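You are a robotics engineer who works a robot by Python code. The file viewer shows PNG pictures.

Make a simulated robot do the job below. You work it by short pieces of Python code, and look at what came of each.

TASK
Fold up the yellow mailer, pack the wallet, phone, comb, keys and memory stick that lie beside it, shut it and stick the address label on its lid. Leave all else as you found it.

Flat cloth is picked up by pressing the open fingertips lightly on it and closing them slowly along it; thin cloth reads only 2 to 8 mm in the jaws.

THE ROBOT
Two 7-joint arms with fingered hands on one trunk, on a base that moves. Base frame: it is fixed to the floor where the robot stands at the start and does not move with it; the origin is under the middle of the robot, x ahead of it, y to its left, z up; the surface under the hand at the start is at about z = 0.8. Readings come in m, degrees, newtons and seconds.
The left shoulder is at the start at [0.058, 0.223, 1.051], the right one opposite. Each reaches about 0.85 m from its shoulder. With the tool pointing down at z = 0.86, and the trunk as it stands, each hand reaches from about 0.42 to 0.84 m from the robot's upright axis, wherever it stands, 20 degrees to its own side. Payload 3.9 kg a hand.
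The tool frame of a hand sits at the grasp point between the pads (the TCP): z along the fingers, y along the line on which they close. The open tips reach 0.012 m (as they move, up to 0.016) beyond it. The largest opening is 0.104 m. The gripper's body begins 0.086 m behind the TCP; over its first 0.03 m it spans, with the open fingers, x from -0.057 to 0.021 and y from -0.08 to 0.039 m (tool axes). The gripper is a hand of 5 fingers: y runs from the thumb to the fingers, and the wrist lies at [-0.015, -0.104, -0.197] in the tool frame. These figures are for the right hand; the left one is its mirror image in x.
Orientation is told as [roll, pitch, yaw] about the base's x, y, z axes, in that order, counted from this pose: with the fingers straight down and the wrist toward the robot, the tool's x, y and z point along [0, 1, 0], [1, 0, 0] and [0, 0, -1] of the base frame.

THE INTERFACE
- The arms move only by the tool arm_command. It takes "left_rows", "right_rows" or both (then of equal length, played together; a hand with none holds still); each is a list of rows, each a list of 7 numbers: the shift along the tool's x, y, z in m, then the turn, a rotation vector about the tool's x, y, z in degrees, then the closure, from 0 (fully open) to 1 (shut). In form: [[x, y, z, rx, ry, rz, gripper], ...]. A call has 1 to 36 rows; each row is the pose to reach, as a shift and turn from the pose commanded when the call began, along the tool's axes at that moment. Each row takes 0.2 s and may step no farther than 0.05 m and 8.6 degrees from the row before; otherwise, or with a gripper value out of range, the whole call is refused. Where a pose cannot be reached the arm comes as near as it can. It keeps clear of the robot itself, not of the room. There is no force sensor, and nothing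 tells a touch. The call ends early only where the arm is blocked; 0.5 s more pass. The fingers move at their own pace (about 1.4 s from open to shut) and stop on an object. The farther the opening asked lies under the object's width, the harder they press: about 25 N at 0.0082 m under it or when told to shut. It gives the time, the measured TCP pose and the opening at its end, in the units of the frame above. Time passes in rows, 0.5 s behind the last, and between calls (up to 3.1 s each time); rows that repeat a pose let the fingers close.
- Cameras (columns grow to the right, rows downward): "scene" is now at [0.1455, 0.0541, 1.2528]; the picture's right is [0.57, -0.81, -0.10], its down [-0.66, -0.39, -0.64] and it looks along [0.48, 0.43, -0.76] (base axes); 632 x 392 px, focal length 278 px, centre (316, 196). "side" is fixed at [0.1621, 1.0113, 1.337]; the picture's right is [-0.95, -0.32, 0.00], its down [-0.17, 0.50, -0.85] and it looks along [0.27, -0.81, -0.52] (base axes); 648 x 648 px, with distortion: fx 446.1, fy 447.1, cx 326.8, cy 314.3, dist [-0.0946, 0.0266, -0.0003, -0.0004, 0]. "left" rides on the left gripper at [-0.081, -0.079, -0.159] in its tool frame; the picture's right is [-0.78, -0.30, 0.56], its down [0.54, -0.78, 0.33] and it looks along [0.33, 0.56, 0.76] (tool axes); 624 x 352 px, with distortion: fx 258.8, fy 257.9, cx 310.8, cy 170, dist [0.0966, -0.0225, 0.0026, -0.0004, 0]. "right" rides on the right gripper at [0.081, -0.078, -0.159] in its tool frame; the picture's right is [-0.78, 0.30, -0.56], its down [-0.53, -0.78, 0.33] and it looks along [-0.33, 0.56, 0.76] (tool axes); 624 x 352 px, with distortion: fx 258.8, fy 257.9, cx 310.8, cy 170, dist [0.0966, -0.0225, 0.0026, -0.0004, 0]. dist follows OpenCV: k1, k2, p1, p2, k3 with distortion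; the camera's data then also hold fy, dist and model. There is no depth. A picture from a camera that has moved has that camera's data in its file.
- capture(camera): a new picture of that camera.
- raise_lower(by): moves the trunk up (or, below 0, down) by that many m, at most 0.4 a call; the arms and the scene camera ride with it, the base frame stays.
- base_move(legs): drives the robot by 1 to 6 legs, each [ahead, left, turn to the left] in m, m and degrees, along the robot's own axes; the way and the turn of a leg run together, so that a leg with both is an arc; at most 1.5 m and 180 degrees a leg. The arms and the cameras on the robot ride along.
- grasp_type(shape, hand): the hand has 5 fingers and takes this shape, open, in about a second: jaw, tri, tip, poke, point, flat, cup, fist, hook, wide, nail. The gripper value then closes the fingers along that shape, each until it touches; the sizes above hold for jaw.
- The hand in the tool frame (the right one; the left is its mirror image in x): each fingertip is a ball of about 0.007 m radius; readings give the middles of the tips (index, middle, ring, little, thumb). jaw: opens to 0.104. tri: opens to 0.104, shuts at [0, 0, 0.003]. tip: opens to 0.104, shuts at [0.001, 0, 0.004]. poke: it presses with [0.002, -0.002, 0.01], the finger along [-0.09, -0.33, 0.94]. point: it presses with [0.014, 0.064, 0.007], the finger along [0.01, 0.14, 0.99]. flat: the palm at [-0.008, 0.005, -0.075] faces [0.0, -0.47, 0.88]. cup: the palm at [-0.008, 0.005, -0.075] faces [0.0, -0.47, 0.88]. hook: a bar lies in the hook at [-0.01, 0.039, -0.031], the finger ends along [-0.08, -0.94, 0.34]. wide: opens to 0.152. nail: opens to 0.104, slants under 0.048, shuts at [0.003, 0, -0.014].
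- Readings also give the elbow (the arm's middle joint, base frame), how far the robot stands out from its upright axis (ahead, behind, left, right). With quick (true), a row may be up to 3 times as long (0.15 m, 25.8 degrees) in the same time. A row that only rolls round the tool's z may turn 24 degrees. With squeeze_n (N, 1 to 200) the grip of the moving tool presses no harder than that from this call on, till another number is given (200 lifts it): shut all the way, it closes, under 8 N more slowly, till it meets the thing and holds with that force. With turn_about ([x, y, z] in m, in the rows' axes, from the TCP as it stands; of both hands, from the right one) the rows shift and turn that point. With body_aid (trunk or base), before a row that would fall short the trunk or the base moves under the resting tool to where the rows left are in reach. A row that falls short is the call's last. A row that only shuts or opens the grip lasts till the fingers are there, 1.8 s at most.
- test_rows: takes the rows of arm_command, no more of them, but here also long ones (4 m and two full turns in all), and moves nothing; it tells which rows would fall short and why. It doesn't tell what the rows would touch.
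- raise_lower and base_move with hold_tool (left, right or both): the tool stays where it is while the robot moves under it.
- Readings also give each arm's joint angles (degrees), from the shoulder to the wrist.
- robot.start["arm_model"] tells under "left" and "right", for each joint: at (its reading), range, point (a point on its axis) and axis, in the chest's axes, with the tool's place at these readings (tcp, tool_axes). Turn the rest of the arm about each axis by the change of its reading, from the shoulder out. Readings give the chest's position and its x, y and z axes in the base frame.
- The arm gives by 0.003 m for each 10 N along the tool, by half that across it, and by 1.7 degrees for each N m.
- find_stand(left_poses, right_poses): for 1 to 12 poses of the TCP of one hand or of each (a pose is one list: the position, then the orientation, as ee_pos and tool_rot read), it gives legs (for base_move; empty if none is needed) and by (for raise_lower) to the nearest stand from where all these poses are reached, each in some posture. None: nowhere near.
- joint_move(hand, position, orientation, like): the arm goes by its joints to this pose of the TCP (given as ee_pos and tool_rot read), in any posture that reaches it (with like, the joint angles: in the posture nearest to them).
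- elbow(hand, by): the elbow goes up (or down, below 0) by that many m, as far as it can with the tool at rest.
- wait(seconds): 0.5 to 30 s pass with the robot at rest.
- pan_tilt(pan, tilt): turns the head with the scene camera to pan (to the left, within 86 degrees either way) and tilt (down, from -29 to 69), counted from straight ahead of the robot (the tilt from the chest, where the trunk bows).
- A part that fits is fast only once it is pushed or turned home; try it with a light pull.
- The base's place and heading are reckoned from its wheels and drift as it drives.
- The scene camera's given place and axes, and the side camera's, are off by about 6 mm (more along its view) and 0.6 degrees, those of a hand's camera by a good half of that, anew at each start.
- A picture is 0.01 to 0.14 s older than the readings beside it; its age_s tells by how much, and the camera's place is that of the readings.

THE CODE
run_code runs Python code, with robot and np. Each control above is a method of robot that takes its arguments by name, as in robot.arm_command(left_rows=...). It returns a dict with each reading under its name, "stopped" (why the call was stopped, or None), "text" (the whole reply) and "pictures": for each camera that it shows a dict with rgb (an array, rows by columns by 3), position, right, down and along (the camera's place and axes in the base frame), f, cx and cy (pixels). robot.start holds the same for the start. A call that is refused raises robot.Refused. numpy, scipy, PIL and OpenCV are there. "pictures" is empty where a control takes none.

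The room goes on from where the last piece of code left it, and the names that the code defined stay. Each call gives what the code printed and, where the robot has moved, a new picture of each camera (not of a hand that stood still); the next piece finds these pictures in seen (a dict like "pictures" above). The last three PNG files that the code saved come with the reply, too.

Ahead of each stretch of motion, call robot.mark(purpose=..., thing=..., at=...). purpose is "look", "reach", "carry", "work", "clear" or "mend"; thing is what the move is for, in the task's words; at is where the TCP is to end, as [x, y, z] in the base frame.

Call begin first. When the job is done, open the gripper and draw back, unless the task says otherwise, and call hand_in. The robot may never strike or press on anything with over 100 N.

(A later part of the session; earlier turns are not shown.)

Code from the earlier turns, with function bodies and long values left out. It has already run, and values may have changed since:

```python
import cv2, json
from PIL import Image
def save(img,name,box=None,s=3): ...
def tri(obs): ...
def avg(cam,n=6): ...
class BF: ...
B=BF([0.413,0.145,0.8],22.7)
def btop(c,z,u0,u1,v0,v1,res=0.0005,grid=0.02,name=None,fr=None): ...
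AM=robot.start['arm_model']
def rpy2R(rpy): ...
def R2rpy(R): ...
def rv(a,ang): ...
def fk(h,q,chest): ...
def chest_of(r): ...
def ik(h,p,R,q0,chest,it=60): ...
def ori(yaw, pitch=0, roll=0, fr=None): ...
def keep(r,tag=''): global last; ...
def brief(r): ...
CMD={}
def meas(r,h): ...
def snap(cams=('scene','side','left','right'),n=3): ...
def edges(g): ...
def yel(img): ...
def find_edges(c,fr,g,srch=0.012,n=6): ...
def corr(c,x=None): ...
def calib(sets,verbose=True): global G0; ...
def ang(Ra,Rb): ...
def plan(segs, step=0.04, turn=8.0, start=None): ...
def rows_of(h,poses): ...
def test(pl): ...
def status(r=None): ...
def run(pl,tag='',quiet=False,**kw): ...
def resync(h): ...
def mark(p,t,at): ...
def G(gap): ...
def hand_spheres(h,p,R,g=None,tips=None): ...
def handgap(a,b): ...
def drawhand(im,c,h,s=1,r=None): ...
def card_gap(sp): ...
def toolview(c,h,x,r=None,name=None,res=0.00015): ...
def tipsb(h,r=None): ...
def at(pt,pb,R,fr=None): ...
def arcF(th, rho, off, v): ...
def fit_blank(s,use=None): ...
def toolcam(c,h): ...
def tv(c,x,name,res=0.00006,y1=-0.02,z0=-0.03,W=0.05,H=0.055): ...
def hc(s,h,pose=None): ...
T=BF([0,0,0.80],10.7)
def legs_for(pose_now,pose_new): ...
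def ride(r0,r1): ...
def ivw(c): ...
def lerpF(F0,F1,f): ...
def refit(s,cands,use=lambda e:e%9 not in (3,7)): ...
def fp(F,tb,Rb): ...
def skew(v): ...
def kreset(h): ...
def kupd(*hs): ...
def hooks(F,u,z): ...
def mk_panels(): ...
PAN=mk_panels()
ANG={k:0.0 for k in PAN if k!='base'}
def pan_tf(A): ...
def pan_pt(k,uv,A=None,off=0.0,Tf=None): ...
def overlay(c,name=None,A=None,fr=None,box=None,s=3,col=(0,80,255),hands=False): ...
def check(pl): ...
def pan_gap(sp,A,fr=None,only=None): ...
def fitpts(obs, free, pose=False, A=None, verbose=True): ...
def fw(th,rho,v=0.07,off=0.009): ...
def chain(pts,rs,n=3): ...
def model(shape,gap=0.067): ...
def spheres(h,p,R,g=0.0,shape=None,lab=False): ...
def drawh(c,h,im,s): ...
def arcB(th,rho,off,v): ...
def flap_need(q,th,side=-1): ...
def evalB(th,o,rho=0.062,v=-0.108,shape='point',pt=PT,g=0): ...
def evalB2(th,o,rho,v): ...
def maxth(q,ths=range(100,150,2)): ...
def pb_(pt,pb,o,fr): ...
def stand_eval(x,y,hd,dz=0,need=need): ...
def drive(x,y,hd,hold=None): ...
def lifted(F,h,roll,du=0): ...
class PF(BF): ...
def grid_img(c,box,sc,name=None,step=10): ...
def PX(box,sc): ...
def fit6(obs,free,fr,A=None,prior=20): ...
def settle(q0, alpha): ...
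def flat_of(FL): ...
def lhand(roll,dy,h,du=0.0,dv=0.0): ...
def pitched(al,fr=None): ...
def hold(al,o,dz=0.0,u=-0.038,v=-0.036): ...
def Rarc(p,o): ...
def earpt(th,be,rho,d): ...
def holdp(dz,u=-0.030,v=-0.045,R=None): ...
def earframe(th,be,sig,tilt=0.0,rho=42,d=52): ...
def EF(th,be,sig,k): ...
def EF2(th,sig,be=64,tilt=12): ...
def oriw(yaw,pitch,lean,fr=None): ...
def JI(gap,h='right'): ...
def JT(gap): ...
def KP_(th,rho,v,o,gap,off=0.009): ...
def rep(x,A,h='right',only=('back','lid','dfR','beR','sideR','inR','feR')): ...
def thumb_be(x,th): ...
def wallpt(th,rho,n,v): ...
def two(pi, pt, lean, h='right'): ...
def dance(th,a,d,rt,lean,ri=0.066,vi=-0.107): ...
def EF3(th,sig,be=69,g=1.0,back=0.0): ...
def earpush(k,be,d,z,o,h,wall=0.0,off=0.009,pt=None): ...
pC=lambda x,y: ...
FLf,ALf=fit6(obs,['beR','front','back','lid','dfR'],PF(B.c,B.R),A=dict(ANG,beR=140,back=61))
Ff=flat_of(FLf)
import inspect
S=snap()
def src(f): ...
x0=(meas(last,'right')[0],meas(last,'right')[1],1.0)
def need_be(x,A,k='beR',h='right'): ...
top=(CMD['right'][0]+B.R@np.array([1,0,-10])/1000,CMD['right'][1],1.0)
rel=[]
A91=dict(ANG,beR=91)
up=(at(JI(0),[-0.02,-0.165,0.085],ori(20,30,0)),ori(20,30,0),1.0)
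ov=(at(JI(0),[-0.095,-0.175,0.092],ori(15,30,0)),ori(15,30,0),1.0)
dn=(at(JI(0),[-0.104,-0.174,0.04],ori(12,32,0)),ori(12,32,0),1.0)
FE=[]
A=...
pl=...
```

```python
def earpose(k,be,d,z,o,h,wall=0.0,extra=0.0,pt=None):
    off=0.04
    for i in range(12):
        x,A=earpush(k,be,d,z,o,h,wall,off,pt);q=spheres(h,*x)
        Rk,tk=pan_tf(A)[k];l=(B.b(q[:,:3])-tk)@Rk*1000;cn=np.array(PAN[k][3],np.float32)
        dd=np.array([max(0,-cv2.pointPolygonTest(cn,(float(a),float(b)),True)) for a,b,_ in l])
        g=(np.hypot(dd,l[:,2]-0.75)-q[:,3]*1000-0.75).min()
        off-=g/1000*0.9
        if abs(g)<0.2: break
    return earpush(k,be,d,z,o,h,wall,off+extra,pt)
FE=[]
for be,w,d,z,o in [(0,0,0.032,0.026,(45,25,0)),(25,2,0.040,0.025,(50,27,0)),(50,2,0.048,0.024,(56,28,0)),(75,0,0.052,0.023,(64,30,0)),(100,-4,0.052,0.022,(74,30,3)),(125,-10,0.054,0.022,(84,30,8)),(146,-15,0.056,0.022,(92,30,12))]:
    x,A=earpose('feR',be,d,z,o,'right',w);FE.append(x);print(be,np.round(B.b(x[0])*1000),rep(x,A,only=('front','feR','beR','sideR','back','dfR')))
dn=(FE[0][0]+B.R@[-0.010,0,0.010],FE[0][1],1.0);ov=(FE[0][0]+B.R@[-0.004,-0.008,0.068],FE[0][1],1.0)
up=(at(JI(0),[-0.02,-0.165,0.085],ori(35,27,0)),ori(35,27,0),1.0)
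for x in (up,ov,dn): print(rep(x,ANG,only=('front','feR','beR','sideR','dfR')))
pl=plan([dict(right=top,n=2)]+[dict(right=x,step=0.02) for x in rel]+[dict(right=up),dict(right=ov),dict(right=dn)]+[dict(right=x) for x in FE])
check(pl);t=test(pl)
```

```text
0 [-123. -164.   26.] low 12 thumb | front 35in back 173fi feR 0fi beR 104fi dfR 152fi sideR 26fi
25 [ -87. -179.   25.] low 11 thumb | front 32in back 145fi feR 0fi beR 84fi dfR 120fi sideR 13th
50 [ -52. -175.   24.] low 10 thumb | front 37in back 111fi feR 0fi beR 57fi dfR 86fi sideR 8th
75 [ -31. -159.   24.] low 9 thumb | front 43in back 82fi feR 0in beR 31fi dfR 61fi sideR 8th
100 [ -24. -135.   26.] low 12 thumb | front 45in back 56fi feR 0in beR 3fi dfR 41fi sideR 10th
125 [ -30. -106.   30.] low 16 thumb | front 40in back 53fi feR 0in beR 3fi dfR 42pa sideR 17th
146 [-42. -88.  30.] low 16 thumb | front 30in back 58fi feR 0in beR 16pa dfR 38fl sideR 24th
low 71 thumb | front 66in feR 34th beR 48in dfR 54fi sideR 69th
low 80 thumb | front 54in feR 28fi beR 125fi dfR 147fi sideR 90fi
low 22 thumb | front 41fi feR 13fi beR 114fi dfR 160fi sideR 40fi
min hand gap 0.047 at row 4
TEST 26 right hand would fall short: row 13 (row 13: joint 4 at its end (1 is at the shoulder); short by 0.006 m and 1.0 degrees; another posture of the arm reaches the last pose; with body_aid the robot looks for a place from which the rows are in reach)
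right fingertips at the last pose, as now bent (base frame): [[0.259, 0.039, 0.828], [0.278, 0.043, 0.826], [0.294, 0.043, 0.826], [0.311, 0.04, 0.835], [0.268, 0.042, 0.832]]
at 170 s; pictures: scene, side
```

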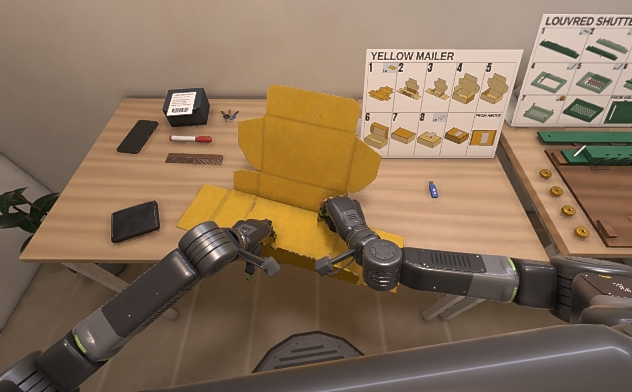

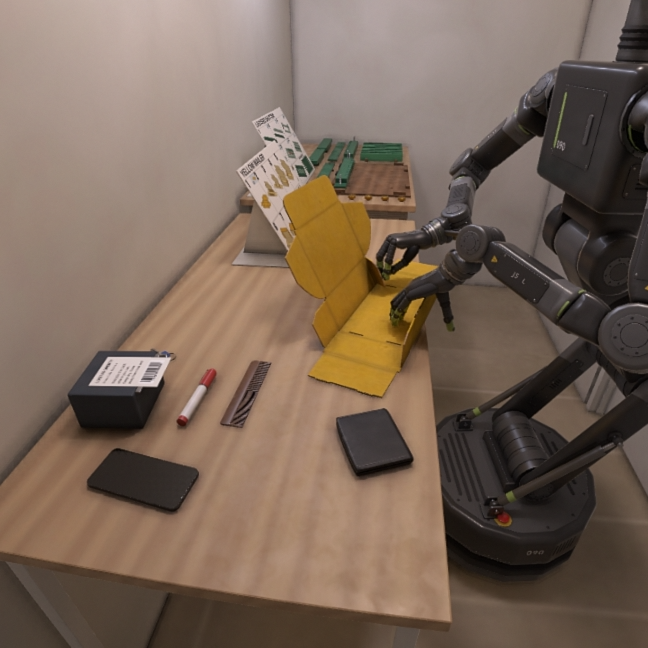

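```python
Ru=ori(38,30,0);up=(at(JI(0),[-0.015,-0.19,0.05],Ru),Ru,1.0)
Ro=ori(50,30,0);ov=(at(JI(0),[-0.06,-0.222,0.055],Ro),Ro,1.0)
Ro2=ori(50,28,0);ov2=(at(JI(0),[-0.115,-0.205,0.05],Ro2),Ro2,1.0)
dn=(FE[0][0]+B.R@[-0.008,0,0.004],FE[0][1],1.0)
sg1=[dict(right=top,n=2)]+[dict(right=x,step=0.02) for x in rel]+[dict(right=up),dict(right=ov),dict(right=ov2),dict(right=dn)]
pl=plan(sg1+[dict(right=x) for x in FE])
for x in pl['right'][6:16]: print(np.round(B.b(x[0])*1000),rep(x,ANG,only=('front','feR','beR','sideR','inR')))
check(pl);t=test(pl)
if 'short' not in t['text']:
    mark('work','right back corner ear',top[0]);run(plan(sg1[:1]),quiet=True)
    mark('reach','right front corner ear',dn[0]);run(plan(sg1[1:]))
    S=snap();overlay(S['side'],'a.png',box=(250,160,480,410),s=4);overlay(S['scene'],'b.png',box=(160,70,440,310),s=4);overlay(S['right'],'c.png',s=2)
```

```text
[  14. -133.   39.] low 25 thumb | front 40th feR 27pa beR -6in sideR 23th inR 56fi
[  12. -144.   39.] low 25 thumb | front 42th feR 26th beR 4in sideR 23th inR 50fi
[  -3. -172.   44.] low 30 thumb | front 68th feR 24th beR 32in sideR 28th inR 41fi
[ -17. -199.   49.] low 35 thumb | front 85in feR 31th beR 63in sideR 33th inR 34th
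[ -39. -216.   52.] low 37 thumb | front 83in feR 32th beR 86in sideR 39th inR 36th
[ -60. -232.   54.] low 40 thumb | front 90in feR 24in beR 112in sideR 49th inR 38th
[ -88. -223.   52.] low 38 thumb | front 79in feR 9in beR 121fi sideR 44th inR 39th
[-115. -215.   49.] low 35 thumb | front 76in feR 19fi beR 133fi sideR 47fi inR 46fi
[-123. -189.   40.] low 26 thumb | front 54in feR 8fi beR 120fi sideR 38fi inR 40fi
[-131. -164.   30.] low 16 thumb | front 39fi feR 9fi beR 112fi sideR 34fi inR 46fi
min hand gap 0.047 at row 4
TEST 27 every row is in reach
right fingertips at the last pose, as now bent (base frame): [[0.259, 0.039, 0.828], [0.278, 0.043, 0.826], [0.294, 0.043, 0.826], [0.311, 0.04, 0.835], [0.268, 0.042, 0.832]]
t 174.7 rows 14
  left box [-82.5  37.6  18.6] err mm [ 4.2 -0.4 10.2] rot err 2.6 gap 0.0997 q [16.6, 31.8, -50.1, 118.3, 17.8, -73.2, 29.3]
  right box [-130.9 -163.7   29.5] err mm [ 0.1 -0.1 -0.3] rot err 0.3 gap 0.0002 q [8.1, 48.2, -88.7, 131.8, 126.9, 67.7, -95.2]
at 175 s; pictures: scene, right, side, a.png, b.png, c.png
```

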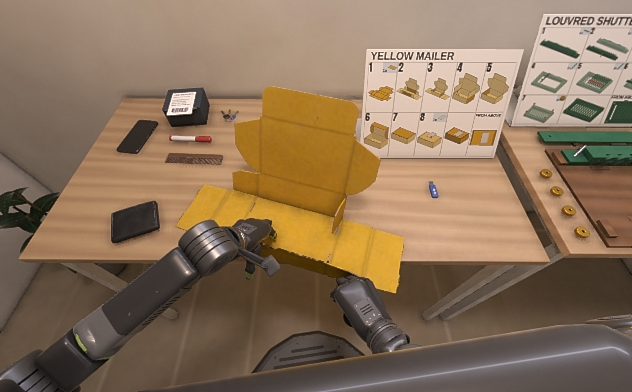

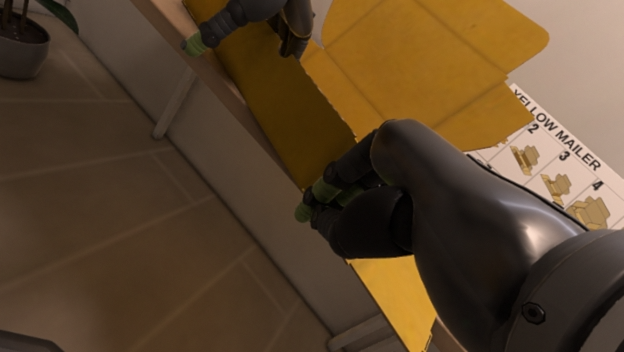

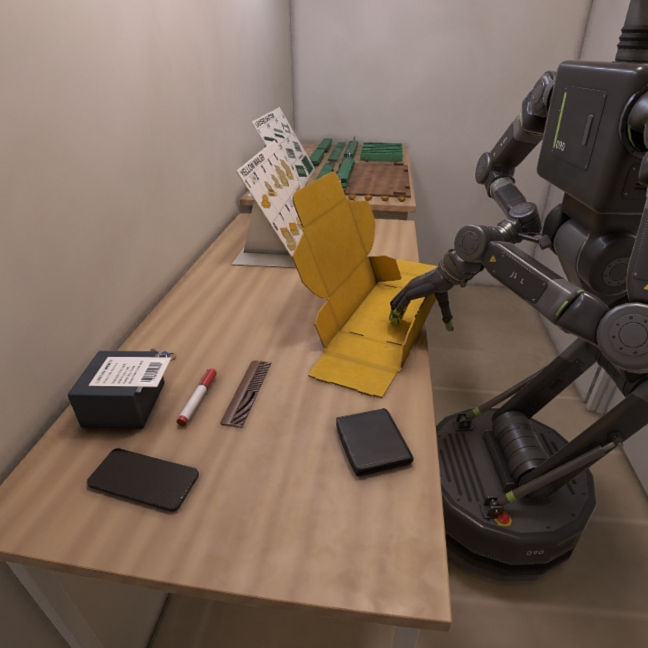

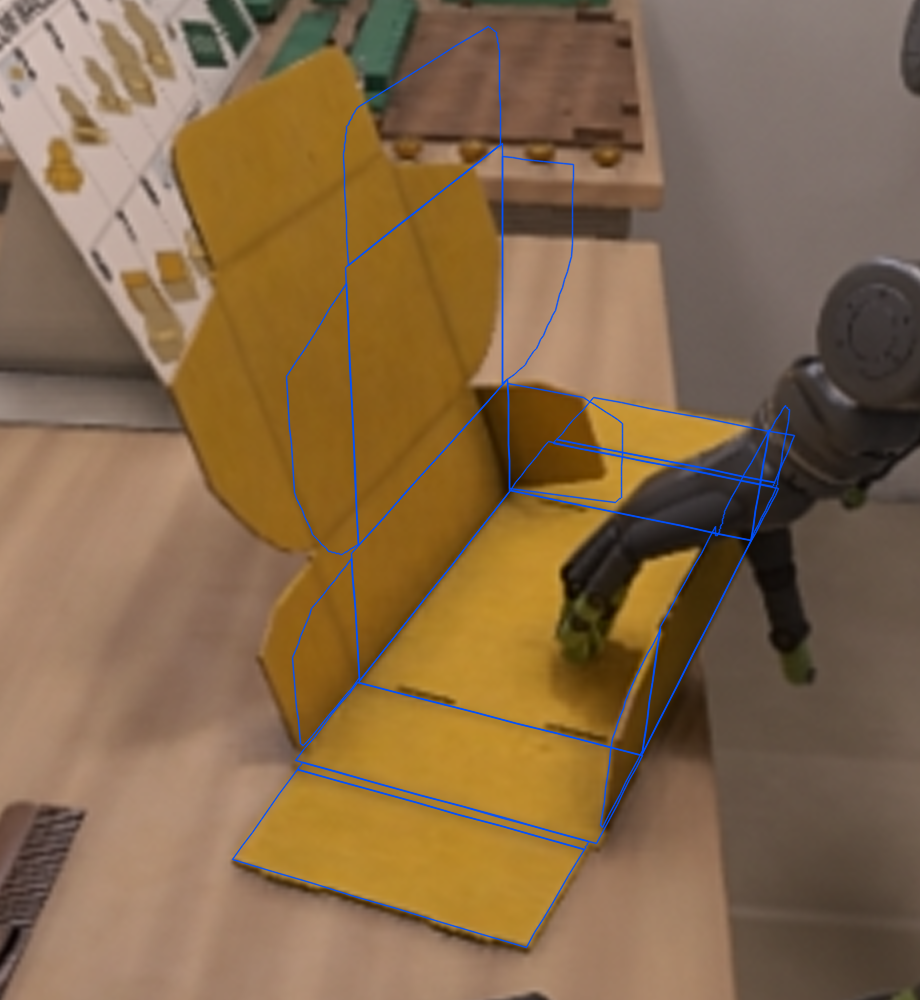

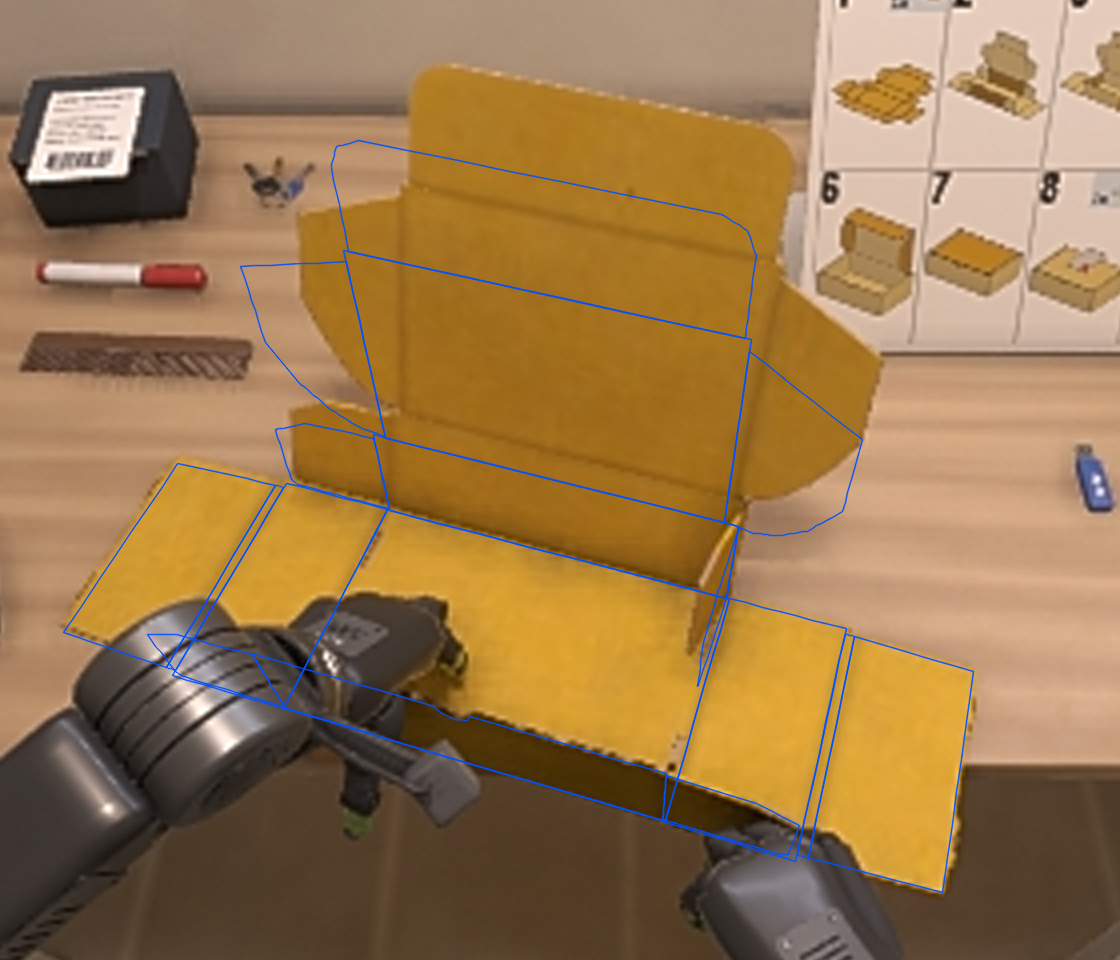

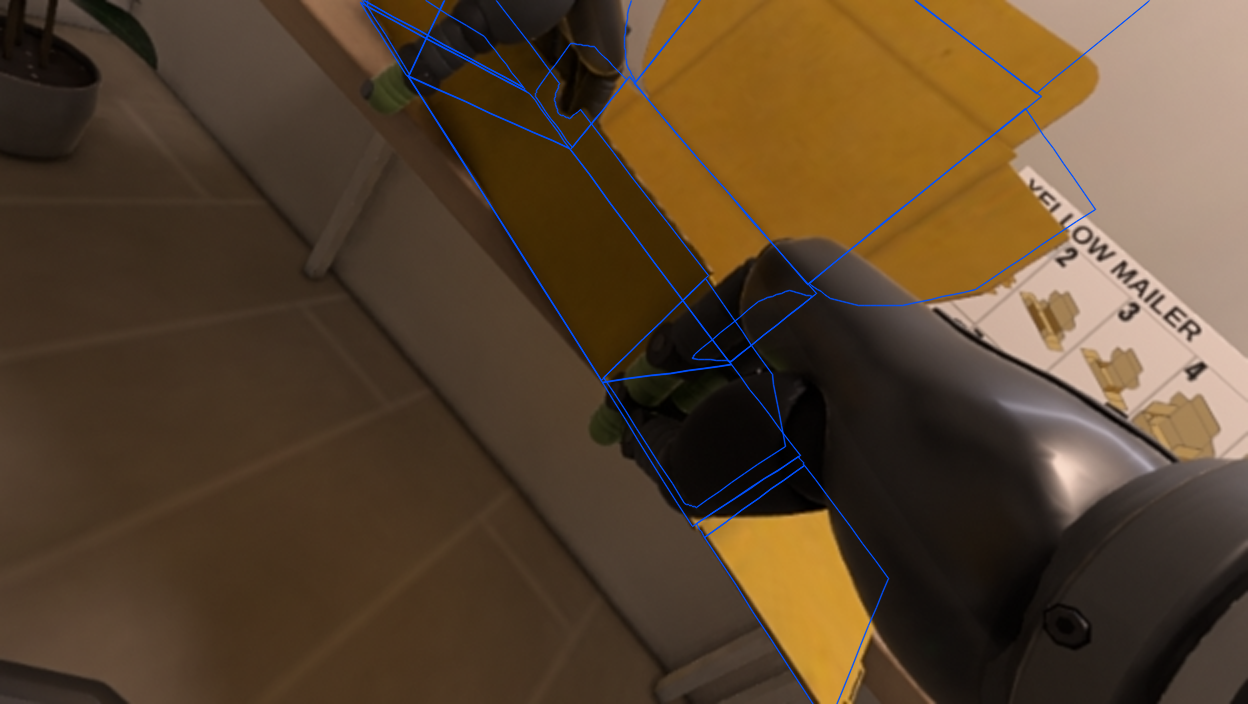

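```python
sd=PX((250,160),4);sc_=PX((160,70),4)
obs=[(S['side'],'back',(157,-122),sd(468,387)),(S['side'],'beR',(83,-195),sd(606,476)),(S['side'],'beR',(137,-197),sd(585,398)),(S['side'],'lid',(309,113),sd(213,272)),(S['side'],'lid',(309,-113),sd(385,155)),(S['side'],'back',(157,122),sd(313,555)),(S['side'],'inL',(72.7,286),sd(233,858)),(S['side'],'inL',(-72.7,286),sd(528,948)),
(S['scene'],'lid',(309,113),sc_(403,186)),(S['scene'],'lid',(309,-113),sc_(778,262)),(S['scene'],'beR',(137,-197),sc_(700,585)),(S['scene'],'beR',(83,-195),sc_(690,652)),(S['scene'],'inR',(72.7,-286),sc_(974,671)),(S['scene'],'inR',(-72.7,-286),sc_(943,892)),(S['scene'],'inL',(72.7,286),sc_(177,462)),(S['scene'],'inL',(-72.7,286),sc_(65,632))]
FLg,ALg=fit6(obs,['back','lid','beR'],PF(B.c,B.R),A=dict(ANG,back=70))
overlay(S['side'],'a.png',A=ALg,fr=FLg,box=(250,160,480,410),s=4);overlay(S['scene'],'b.png',A=ALg,fr=FLg,box=(160,70,440,310),s=4)
```

```text
T [333.8295  60.1237  -0.8091] rpy [ 0.2 -0.8 -5.7] {'back': 67.2, 'lid': -0.8, 'beR': 98.5} res 1.7 0.59
at 175 s; pictures: a.png, b.png
```

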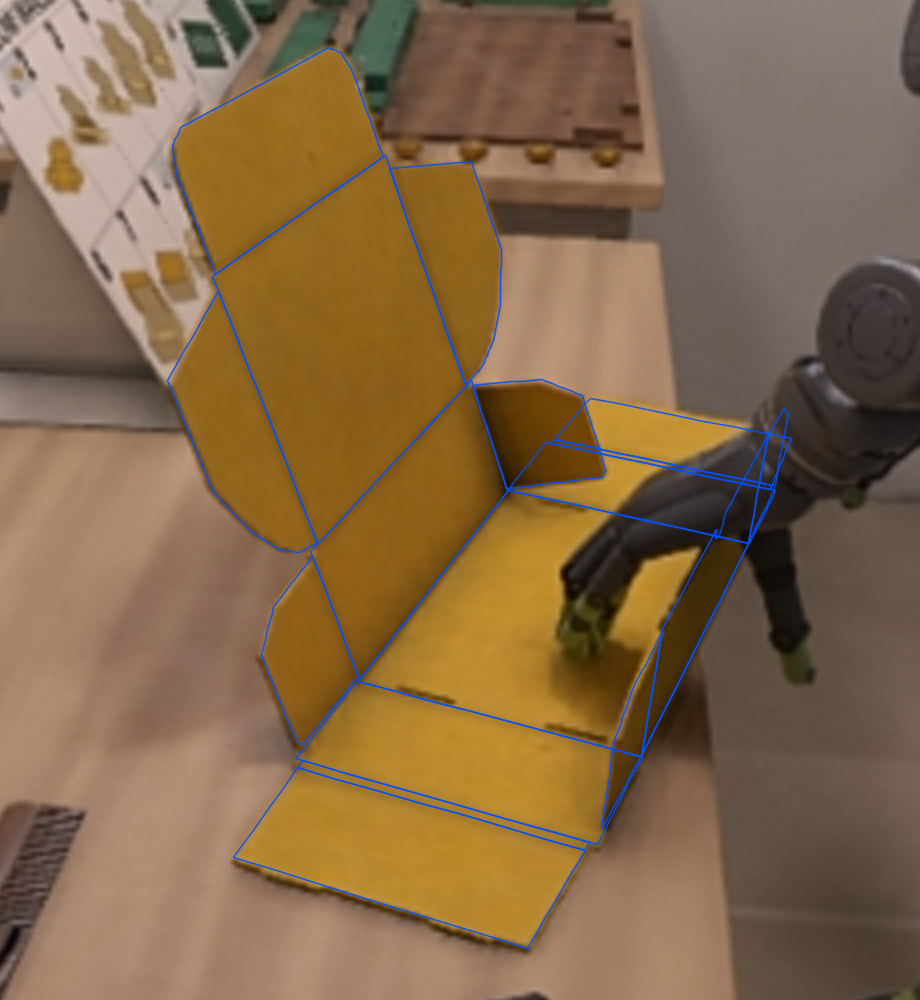

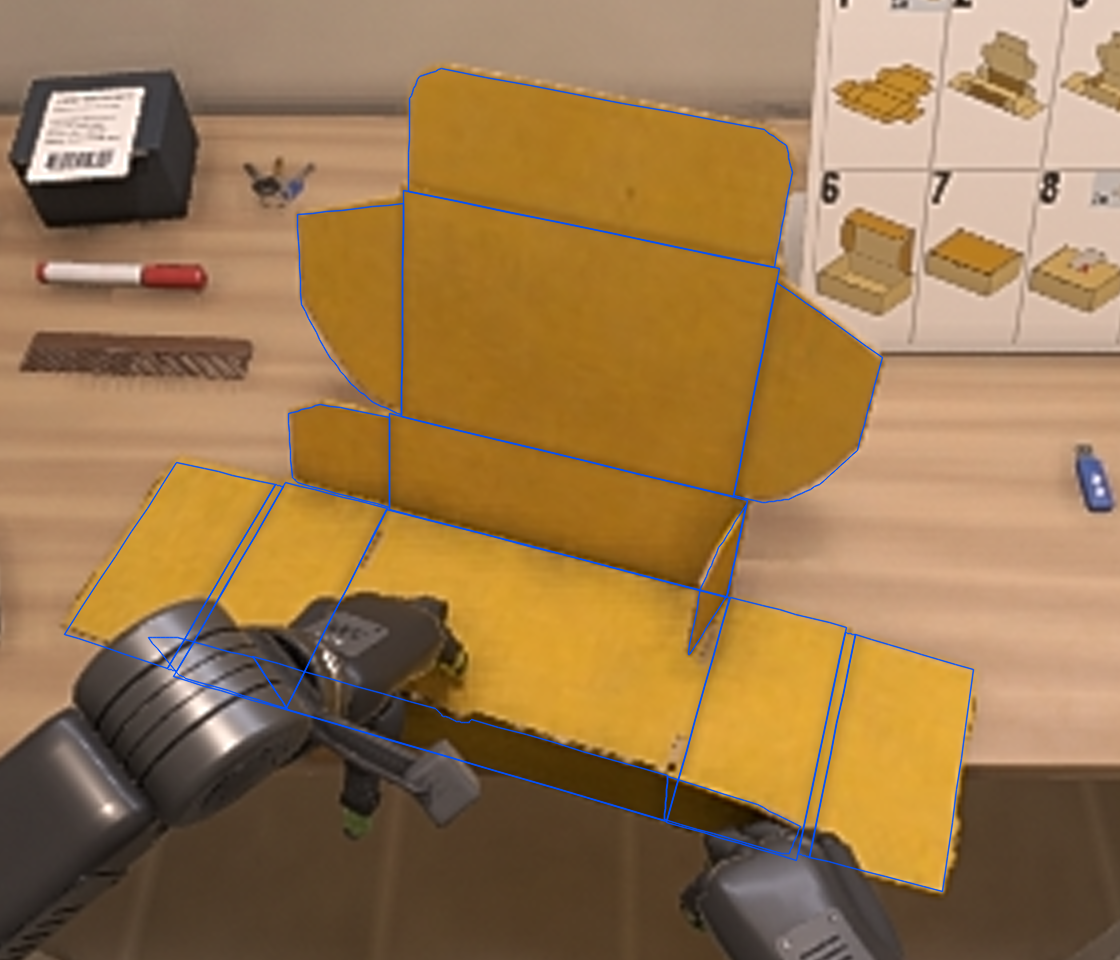

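```python
ANG.update(back=67.2,lid=-0.8,beR=98.5,front=90)
kupd('right')
FE=[]
for be,w,d,z,o in [(0,0,0.032,0.026,(45,25,0)),(25,2,0.040,0.025,(50,27,0)),(50,2,0.048,0.024,(56,30,0)),(75,0,0.052,0.023,(64,33,0)),(100,-2,0.054,0.022,(74,35,4)),(118,-5,0.056,0.022,(81,35,8)),(133,-7,0.057,0.022,(87,35,12))]:
    x,A=earpose('feR',be,d,z,o,'right',w);FE.append(x);print(be,np.round(B.b(x[0])*1000),rep(x,A,only=('front','feR','beR','sideR','back','dfR')),need_be(x,A,'feR') if be>60 else '')
pl=plan([dict(right=x,step=0.022) for x in FE]);check(pl);t=test(pl)
if 'short' not in t['text']:
    mark('work','right front corner ear',FE[-1][0]);run(pl)
    S=snap();A1=A;overlay(S['side'],'a.png',A=A,box=(250,160,480,410),s=4);overlay(S['scene'],'b.png',A=A,box=(160,70,440,310),s=4);overlay(S['right'],'c.png',A=A,s=2)
```

```text
0 [-122. -164.   27.] low 13 thumb | front 35in back 179fi feR 0fi beR 117fi dfR 184fi sideR 26fi 
25 [ -86. -179.   25.] low 12 thumb | front 32in back 150fi feR 0fi beR 98fi dfR 152fi sideR 13th 
50 [ -50. -174.   23.] low 9 thumb | front 37in back 115fi feR 0fi beR 69fi dfR 116fi sideR 7th 
75 [ -30. -157.   22.] low 8 thumb | front 42in back 87fi feR 0in beR 43fi dfR 90fi sideR 6th (np.float64(75.5), np.str_('index'), np.float64(51.0), np.float64(68.0))
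100 [ -22. -131.   23.] low 8 thumb | front 46in back 63fi feR 0in beR 13fi dfR 72fi sideR 7th (np.float64(100.5), np.str_('index'), np.float64(57.0), np.float64(67.0))
118 [ -23. -112.   25.] low 10 thumb | front 45in back 59fi feR 0in beR -4fi dfR 65fi sideR 10th (np.float64(118.5), np.str_('index'), np.float64(56.0), np.float64(22.0))
133 [-29. -97.  26.] low 11 thumb | front 39in back 63fi feR 0in beR -5fi dfR 66fi sideR 15th (np.float64(133.5), np.str_('index'), np.float64(57.0), np.float64(22.0))
min hand gap 0.099 at row 12
TEST 13 every row is in reach
right fingertips at the last pose, as now bent (base frame): [[0.271, 0.03, 0.824], [0.29, 0.032, 0.823], [0.306, 0.03, 0.823], [0.323, 0.025, 0.831], [0.281, 0.032, 0.829]]
t 177.8 rows 13
  left box [-83.1  38.6  17.9] err mm [3.6 0.5 9.5] rot err 2.6 gap 0.0997 q [16.4, 31.9, -50.1, 118.6, 17.7, -73.3, 29.4]
  right box [-29.  -96.9  26.9] err mm [-0.   0.2  1.2] rot err 0.3 gap 0.0002 q [60.9, 49.5, -116.8, 100.0, 46.7, 24.0, 16.0]
at 178 s; pictures: scene, right, side, a.png, b.png, c.png
```

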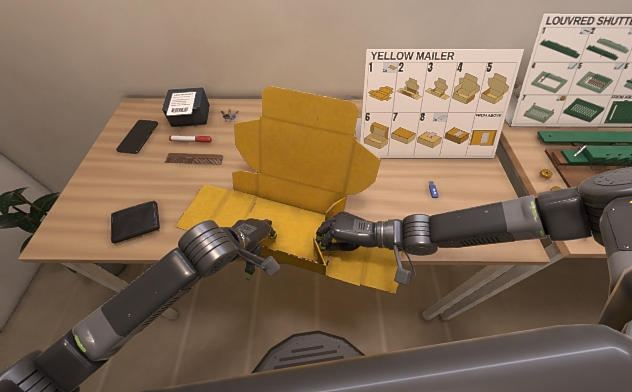

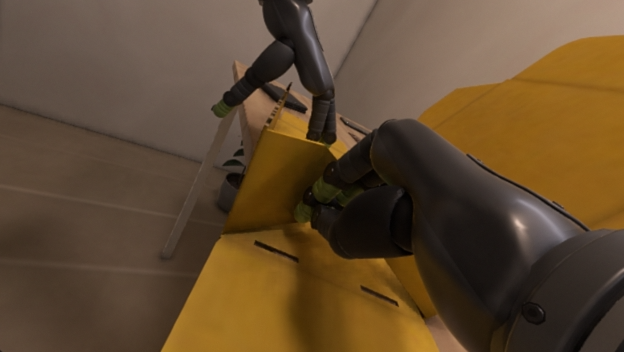

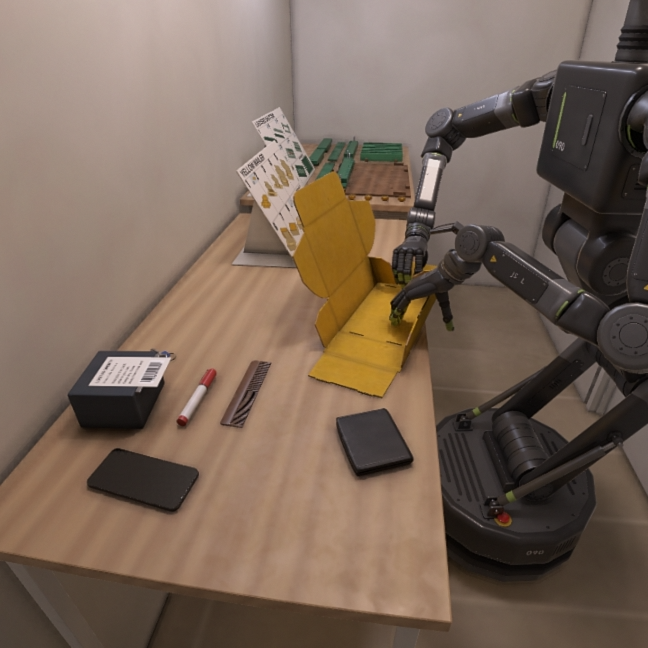

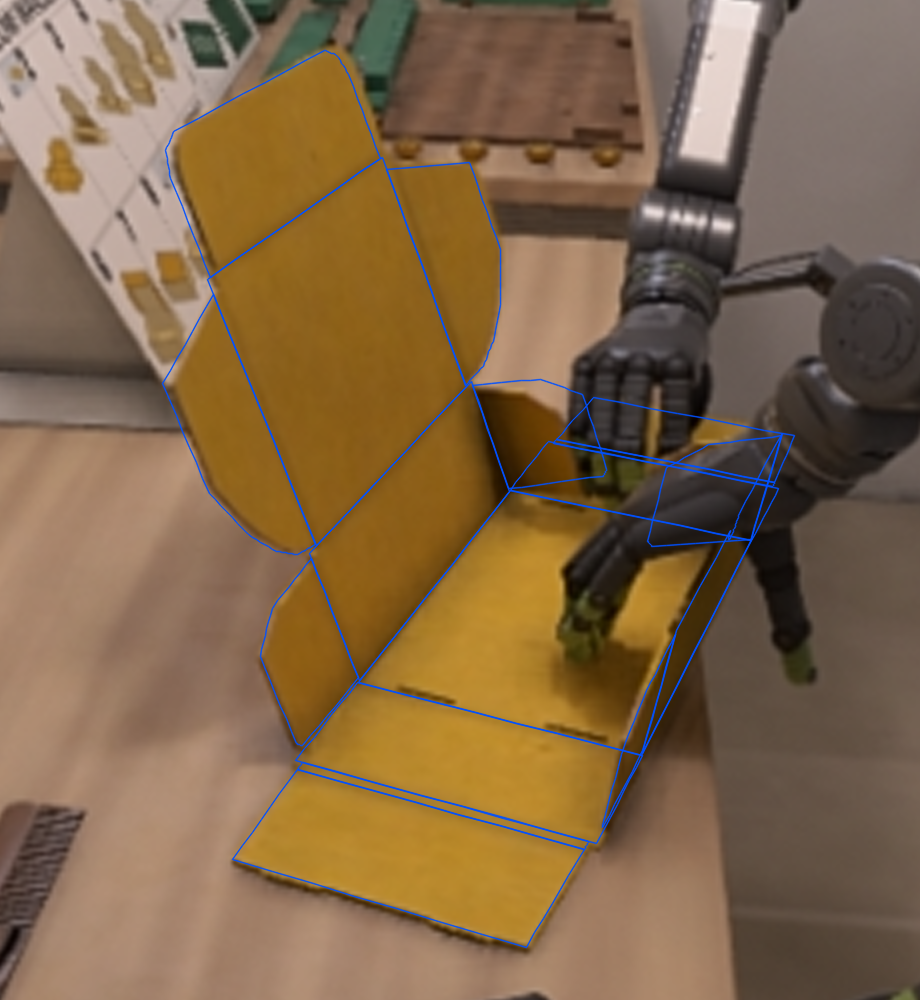

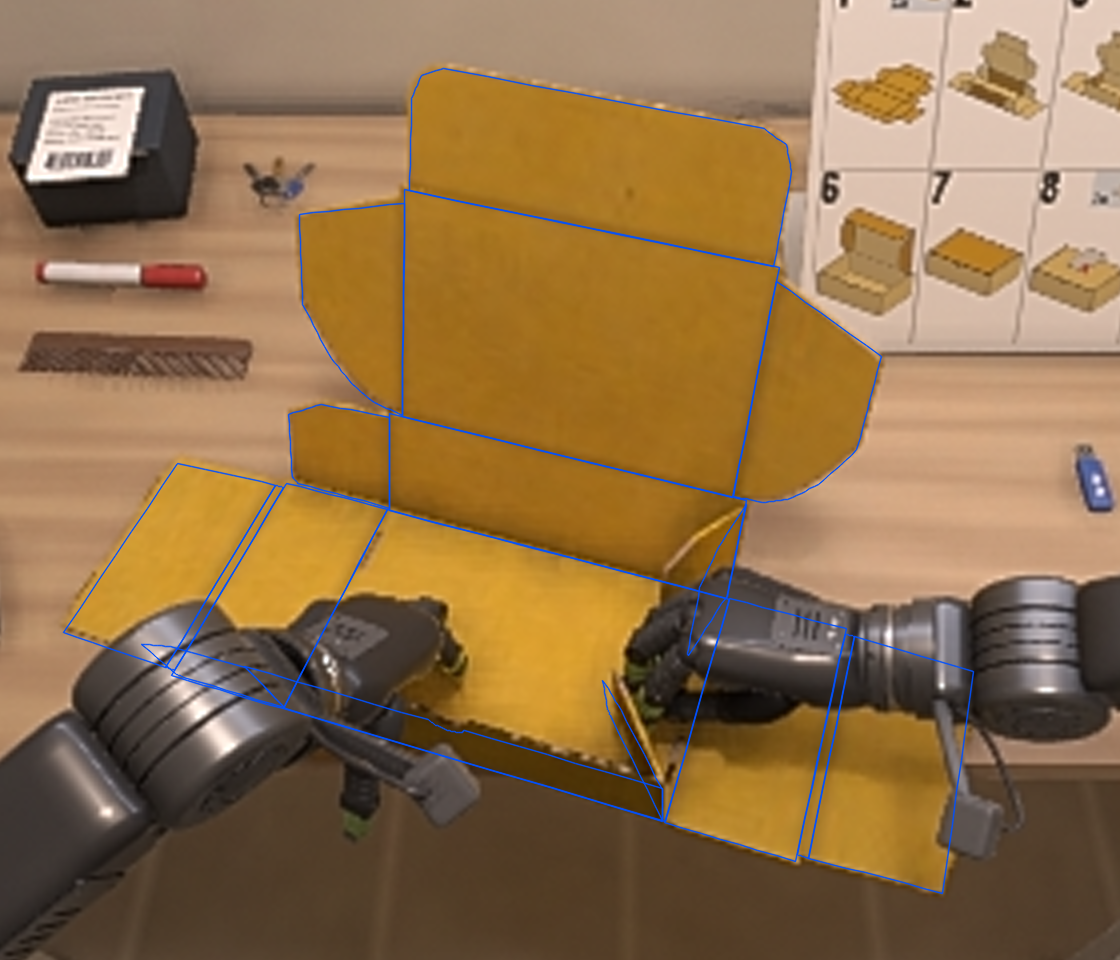

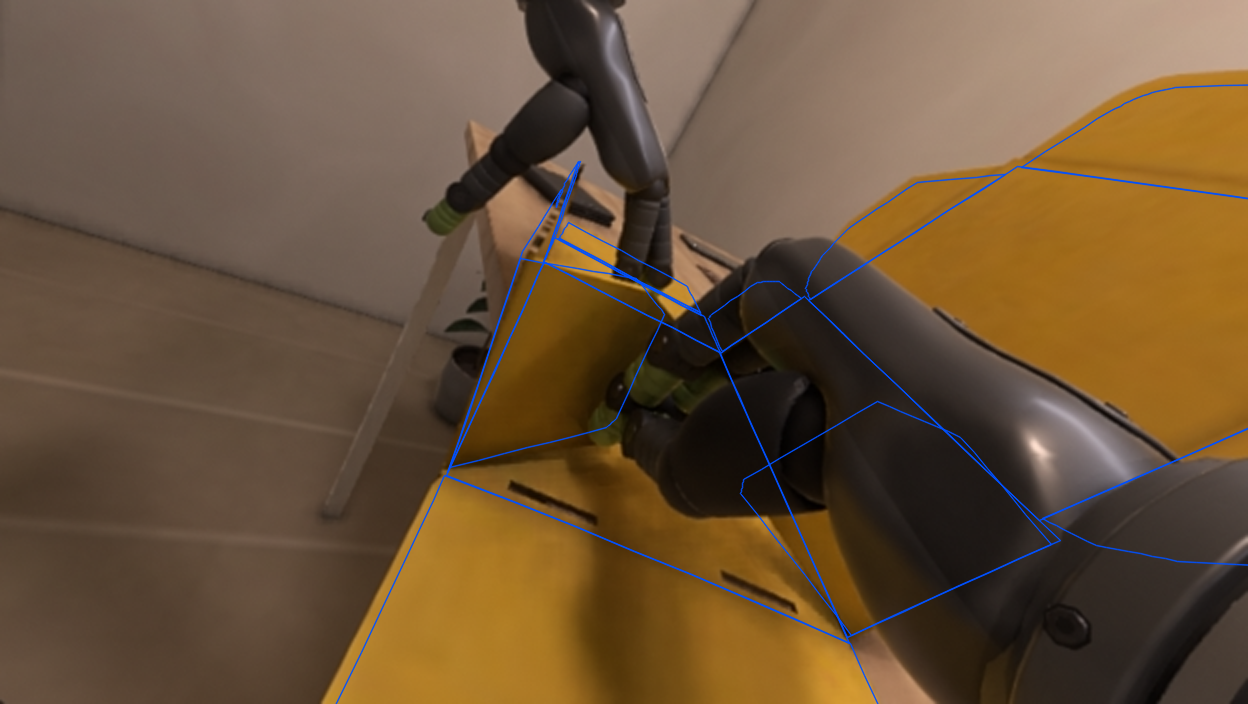

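```python
sd=PX((250,160),4);sc_=PX((160,70),4);rt=PX((0,0),2)
base_obs=[(S['side'],'inL',(72.7,286),sd(233,858)),(S['side'],'inL',(-72.7,286),sd(528,948)),(S['scene'],'inR',(-72.7,-286),sc_(943,892)),(S['scene'],'inL',(72.7,286),sc_(177,462)),(S['scene'],'inL',(-72.7,286),sc_(65,632)),(S['scene'],'sideR',(-79.5,-124),sc_(666,822)),(S['right'],'sideR',(-79.5,-124),rt(441,477))]
obs=base_obs+[(S['right'],'feR',(-154,-122.5),rt(535,262)),(S['right'],'feR',(-151,-172),rt(655,286)),(S['right'],'feR',(-137,-197),rt(676,322)),(S['scene'],'feR',(-154,-122.5),sc_(663,780)),(S['scene'],'feR',(-151,-172),sc_(622,685)),(S['right'],'front',(-156,122.5),rt(578,185))]
FLh,ALh=fit6(obs[:-1],['front','feR'],PF(B.c,B.R),A=dict(A1))
x0=(*meas(last,'right'),1.0)
print(need_be(x0,dict(ANG,front=ALh['front']),'feR'))
for d in [(-3,3,0),(-4,5,0),(-6,6,0),(-7,7,0),(-9,6,0),(-9,9,0)]:
    x=(x0[0]+B.R@np.array(d)/1000,x0[1],1.0)
    print(d,[need_be(x,dict(ANG,front=w),'feR') for w in (86,84)],need_be(x,ANG,'beR'))
```

```text
T [333.4307  59.6434   1.101 ] rpy [-0.2 -0.2 -5.8] {'front': 85.7, 'feR': 130.8} res 4.4 1.29
(np.float64(134.0), np.str_('index'), np.float64(56.0), np.float64(25.0))
(-3, 3, 0) [(np.float64(138.5), np.str_('index'), np.float64(56.0), np.float64(26.0)), (np.float64(138.0), np.str_('index'), np.float64(56.0), np.float64(24.0))] (np.float64(116.0), np.str_('fing'), np.float64(79.0), np.float64(7.0))
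(-4, 5, 0) [(np.float64(140.5), np.str_('index'), np.float64(56.0), np.float64(26.0)), (np.float64(140.0), np.str_('index'), np.float64(57.0), np.float64(24.0))] (np.float64(116.5), np.str_('fing'), np.float64(81.0), np.float64(6.0))
(-6, 6, 0) [(np.float64(143.0), np.str_('index'), np.float64(55.0), np.float64(26.0)), (np.float64(142.5), np.str_('index'), np.float64(56.0), np.float64(25.0))] (np.float64(114.0), np.str_('fing'), np.float64(83.0), np.float64(6.0))
(-7, 7, 0) [(np.float64(144.5), np.str_('index'), np.float64(55.0), np.float64(26.0)), (np.float64(143.5), np.str_('index'), np.float64(56.0), np.float64(25.0))] None
(-9, 6, 0) [(np.float64(145.5), np.str_('index'), np.float64(53.0), np.float64(26.0)), (np.float64(145.0), np.str_('index'), np.float64(54.0), np.float64(25.0))] None
(-9, 9, 0) [(np.float64(147.5), np.str_('index'), np.float64(55.0), np.float64(26.0)), (np.float64(146.5), np.str_('index'), np.float64(56.0), np.float64(25.0))] None
at 178 s; pictures: none, as the robot has not moved
```

```python
top=(CMD['right'][0]+B.R@np.array([-6,6,0])/1000,CMD['right'][1],1.0)
rel=[]
for be,w,d,z,o in [(132,-4,0.046,0.023,(80,35,10)),(115,-3,0.038,0.024,(70,35,6)),(98,-1,0.036,0.025,(66,35,2))]:
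    x,A=earpose('feR',be,d,z,o,'right',w);rel.append(x);print(be,np.round(B.b(x[0])*1000),rep(x,A,only=('front','feR','beR','sideR')))
Rw=ori(72,35,0);out=(at(JI(0),[-0.035,-0.175,0.04],Rw),Rw,1.0)
pl=plan([dict(right=top,n=2)]+[dict(right=x,step=0.015) for x in rel]+[dict(right=out)])
for x in pl['right']: print(np.round(B.b(x[0])*1000),rep(x,dict(ANG,feR=94),only=('front','feR','beR','sideR')))
t=test(pl)
```

```text
132 [ -36. -106.   24.] low 9 thumb | front 31in feR 0in beR -3fi sideR 11th
115 [ -39. -123.   25.] low 10 thumb | front 29in feR 0in beR 19fi sideR 8th
98 [ -40. -136.   25.] low 10 thumb | front 27in feR 0in beR 32fi sideR 8th
[-32. -94.  26.] low 11 thumb | front 33in feR -8th beR -1fi sideR 16th
[-35. -91.  26.] low 11 thumb | front 30in feR -10th beR 2fi sideR 17th
[-36. -99.  25.] low 10 thumb | front 30in feR -8th beR 2fi sideR 14th
[ -36. -106.   24.] low 9 thumb | front 29in feR -7th beR -3fi sideR 11th
[ -38. -114.   24.] low 10 thumb | front 29in feR -9th beR 8fi sideR 9th
[ -39. -123.   25.] low 10 thumb | front 28in feR -9fi beR 19fi sideR 8th
[ -40. -136.   25.] low 10 thumb | front 26in feR -3in beR 32fi sideR 8th
[ -36. -160.   32.] low 17 thumb | front 39in feR 21in beR 49fi sideR 15th
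[ -32. -184.   38.] low 24 thumb | front 58in feR 46in beR 68fi sideR 22th
TEST 9 every row is in reach
right fingertips at the last pose, as now bent (base frame): [[0.26, -0.055, 0.836], [0.279, -0.059, 0.838], [0.292, -0.066, 0.841], [0.305, -0.077, 0.852], [0.27, -0.055, 0.842]]
at 178 s; pictures: scene, side
```

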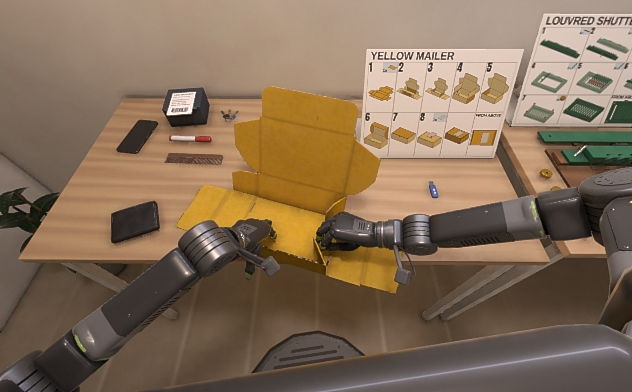

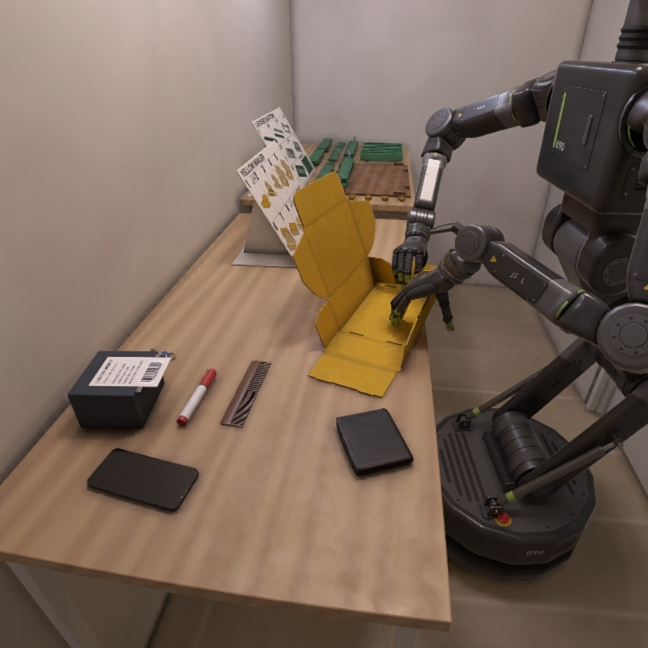

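```python
print(AM['right']['range'])
def table_gap(q):
    t=T.b(q[:,:3]);du=np.maximum(0.259-t[:,0],0);dz=np.maximum(np.maximum(t[:,2],-0.04-t[:,2]),0)
    g=np.hypot(du,dz)-q[:,3];return round(float(g.min()*1000))
def ipose(u,s,z,hd,pitch,gap,h='right',roll=0):
    sg=-1 if h=='right' else 1;R=ori(-sg*hd,pitch,-sg*roll)
    return (at(JI(gap/1000,h),np.array([u,sg*s,z])/1000,R),R,G(gap/1000))
rel=[]
for be,w,d,z,o in [(131,-4,0.040,0.023,(80,35,10)),(115,-3,0.036,0.024,(72,35,6)),(98,-1,0.036,0.025,(68,35,2))]:
    x,A=earpose('feR',be,d,z,o,'right',w);rel.append(x)
for hd,pt in [(85,60),(75,60),(65,60),(80,52)]:
    AP=[ipose(-42,185,40,72,37,0),ipose(-58,265,45,hd,45,15),ipose(-64,308,25,hd,pt-5,65),ipose(-64,308,-25,hd,pt,100),ipose(-64,268,-25,hd,pt,100)]
    pl=plan([dict(right=top,n=2)]+[dict(right=x,step=0.015) for x in rel]+[dict(right=x) for x in AP])
    print(hd,pt,[ (table_gap(spheres('right',*x)),min(v[0] for v in pan_gap(spheres('right',*x),dict(ANG,feR=94),only=['inR','sideR','beR']).values())) for x in pl['right']])
    t=test(pl)
    print(ik('right',*AP[-1][:2],last['right_joint angles'],chest_of(last))[:3])
```

```text
[[-66.0, 170.0], [-23.0, 147.0], [-147.0, 147.0], [2.0, 144.0], [-164.0, 164.0], [-115.0, 115.0], [-172.0, 172.0]]
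85 60 [(11, -1), (11, 2), (10, 1), (9, 3), (9, 8), (10, 8), (11, 8), (20, 15), (30, 22), (36, 20), (40, 17), (46, 15), (43, 25), (42, 24), (29, 13), (28, 26), (16, 5)]
TEST 17 every row is in reach
right fingertips at the last pose, as now bent (base frame): [[0.219, -0.167, 0.726], [0.238, -0.168, 0.729], [0.252, -0.173, 0.731], [0.266, -0.185, 0.739], [0.228, -0.168, 0.732]]
(array([ 16.3203,  50.4356, -96.4732,  60.0592,  34.8137,  83.4532,   4.2431]), np.float64(0.0001391093392490611), 31.54676437552334)
75 60 [(11, -1), (11, 2), (10, 1), (9, 3), (9, 8), (10, 8), (11, 8), (20, 15), (30, 22), (36, 20), (41, 17), (48, 15), (45, 25), (47, 24), (35, 13), (34, 26), (23, 5)]
TEST 17 every row is in reach
right fingertips at the last pose, as now bent (base frame): [[0.214, -0.166, 0.726], [0.233, -0.17, 0.729], [0.246, -0.177, 0.731], [0.258, -0.192, 0.739], [0.223, -0.168, 0.732]]
(array([ 10.4219,  51.358 , -92.8864,  65.7519,  42.6359,  81.0591,  -3.6083]), np.float64(0.00012115629765902846), 33.94085275477349)
65 60 [(11, -1), (11, 2), (10, 1), (9, 3), (9, 8), (10, 8), (11, 8), (20, 15), (30, 22), (37, 20), (42, 17), (50, 15), (48, 25), (50, 24), (42, 13), (41, 26), (30, 5)]
TEST 17 every row is in reach
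right fingertips at the last pose, as now bent (base frame): [[0.209, -0.163, 0.726], [0.227, -0.17, 0.729], [0.239, -0.18, 0.731], [0.248, -0.196, 0.739], [0.217, -0.167, 0.732]]
(array([  4.382 ,  50.8491, -88.8136,  70.3805,  50.1887,  80.2435, -11.6809]), np.float64(0.00010546024771882707), 34.75652476892678)
80 52 [(11, -1), (11, 2), (10, 1), (9, 3), (9, 8), (10, 8), (11, 8), (20, 15), (30, 22), (36, 20), (40, 17), (47, 15), (45, 25), (45, 24), (32, 13), (30, 26), (19, 2)]
TEST 17 every row is in reach
right fingertips at the last pose, as now bent (base frame): [[0.215, -0.173, 0.73], [0.234, -0.175, 0.733], [0.248, -0.181, 0.735], [0.261, -0.193, 0.744], [0.224, -0.174, 0.737]]
(array([ 15.4052,  58.0468, -96.2987,  74.443 ,  39.9181,  70.5283,  -2.3078]), np.float64(0.0001082133759261141), 44.47166309552759)
at 178 s; pictures: scene, side
```

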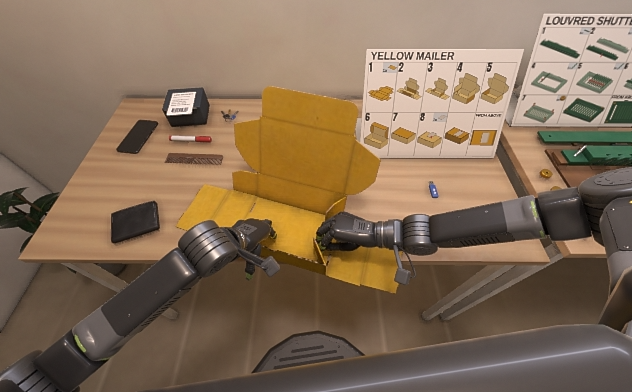

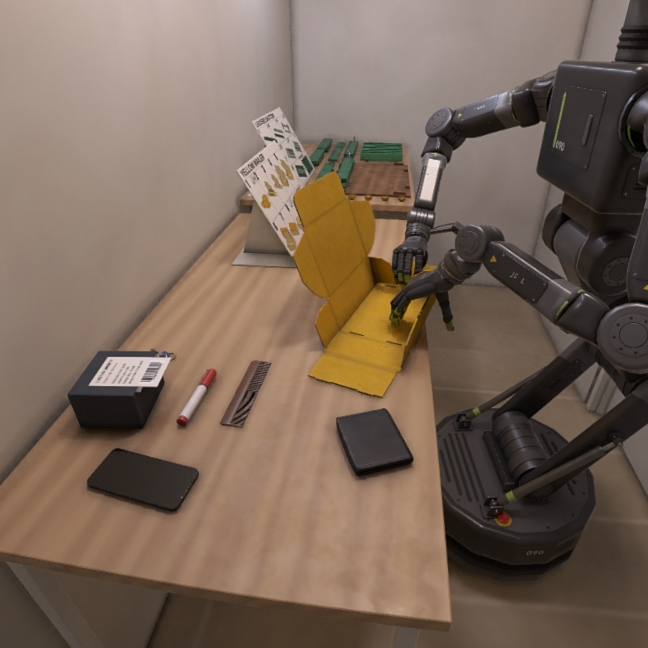

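```python
hd,pt=85,62
AP=[ipose(-42,185,42,72,37,0),ipose(-58,265,48,hd,45,22),ipose(-62,310,25,hd,pt-5,70),ipose(-62,308,-22,hd,pt,102),ipose(-62,268,-23,hd,pt,102)]
s1=[dict(right=top,n=2)];s2=[dict(right=x,step=0.015) for x in rel]+[dict(right=x,step=0.03) for x in AP]
pl=plan(s1+s2)
print([ (table_gap(spheres('right',*x)),min(v[0] for v in pan_gap(spheres('right',*x),dict(ANG,feR=94),only=['inR','sideR','beR']).values())) for x in pl['right']])
t=test(pl)
if 'short' not in t['text']:
    mark('work','right front corner ear',top[0]);run(plan(s1),quiet=True)
    mark('reach','right side flap',AP[-1][0]);run(plan(s2))
    ANG.update(feR=94)
    S=snap();overlay(S['side'],'a.png',box=(250,160,480,410),s=4);overlay(S['scene'],'b.png',box=(160,70,440,310),s=4);overlay(S['right'],'c.png',s=2)
```

```text
[(11, -1), (11, 2), (10, 1), (9, 3), (9, 8), (10, 8), (11, 8), (21, 16), (31, 24), (38, 20), (43, 16), (49, 13), (45, 20), (43, 24), (41, 26), (31, 16), (26, 15), (26, 23), (20, 13), (15, 5)]
TEST 20 every row is in reach
right fingertips at the last pose, as now bent (base frame): [[0.221, -0.166, 0.726], [0.24, -0.167, 0.729], [0.255, -0.172, 0.731], [0.269, -0.185, 0.739], [0.23, -0.168, 0.732]]
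t 182.8 rows 18
  left box [-84.7  36.5  17.1] err mm [ 2.  -1.6  8.7] rot err 2.6 gap 0.1007 q [16.4, 32.0, -50.1, 118.5, 17.6, -73.2, 29.4]
  right box [ -58.8 -295.1  -74.2] err mm [-0.2  3.2 -1.4] rot err 0.1 gap 0.0975 q [11.9, 47.9, -87.3, 55.5, 29.3, 85.3, 8.1]
at 183 s; pictures: scene, right, side, a.png, b.png, c.png
```

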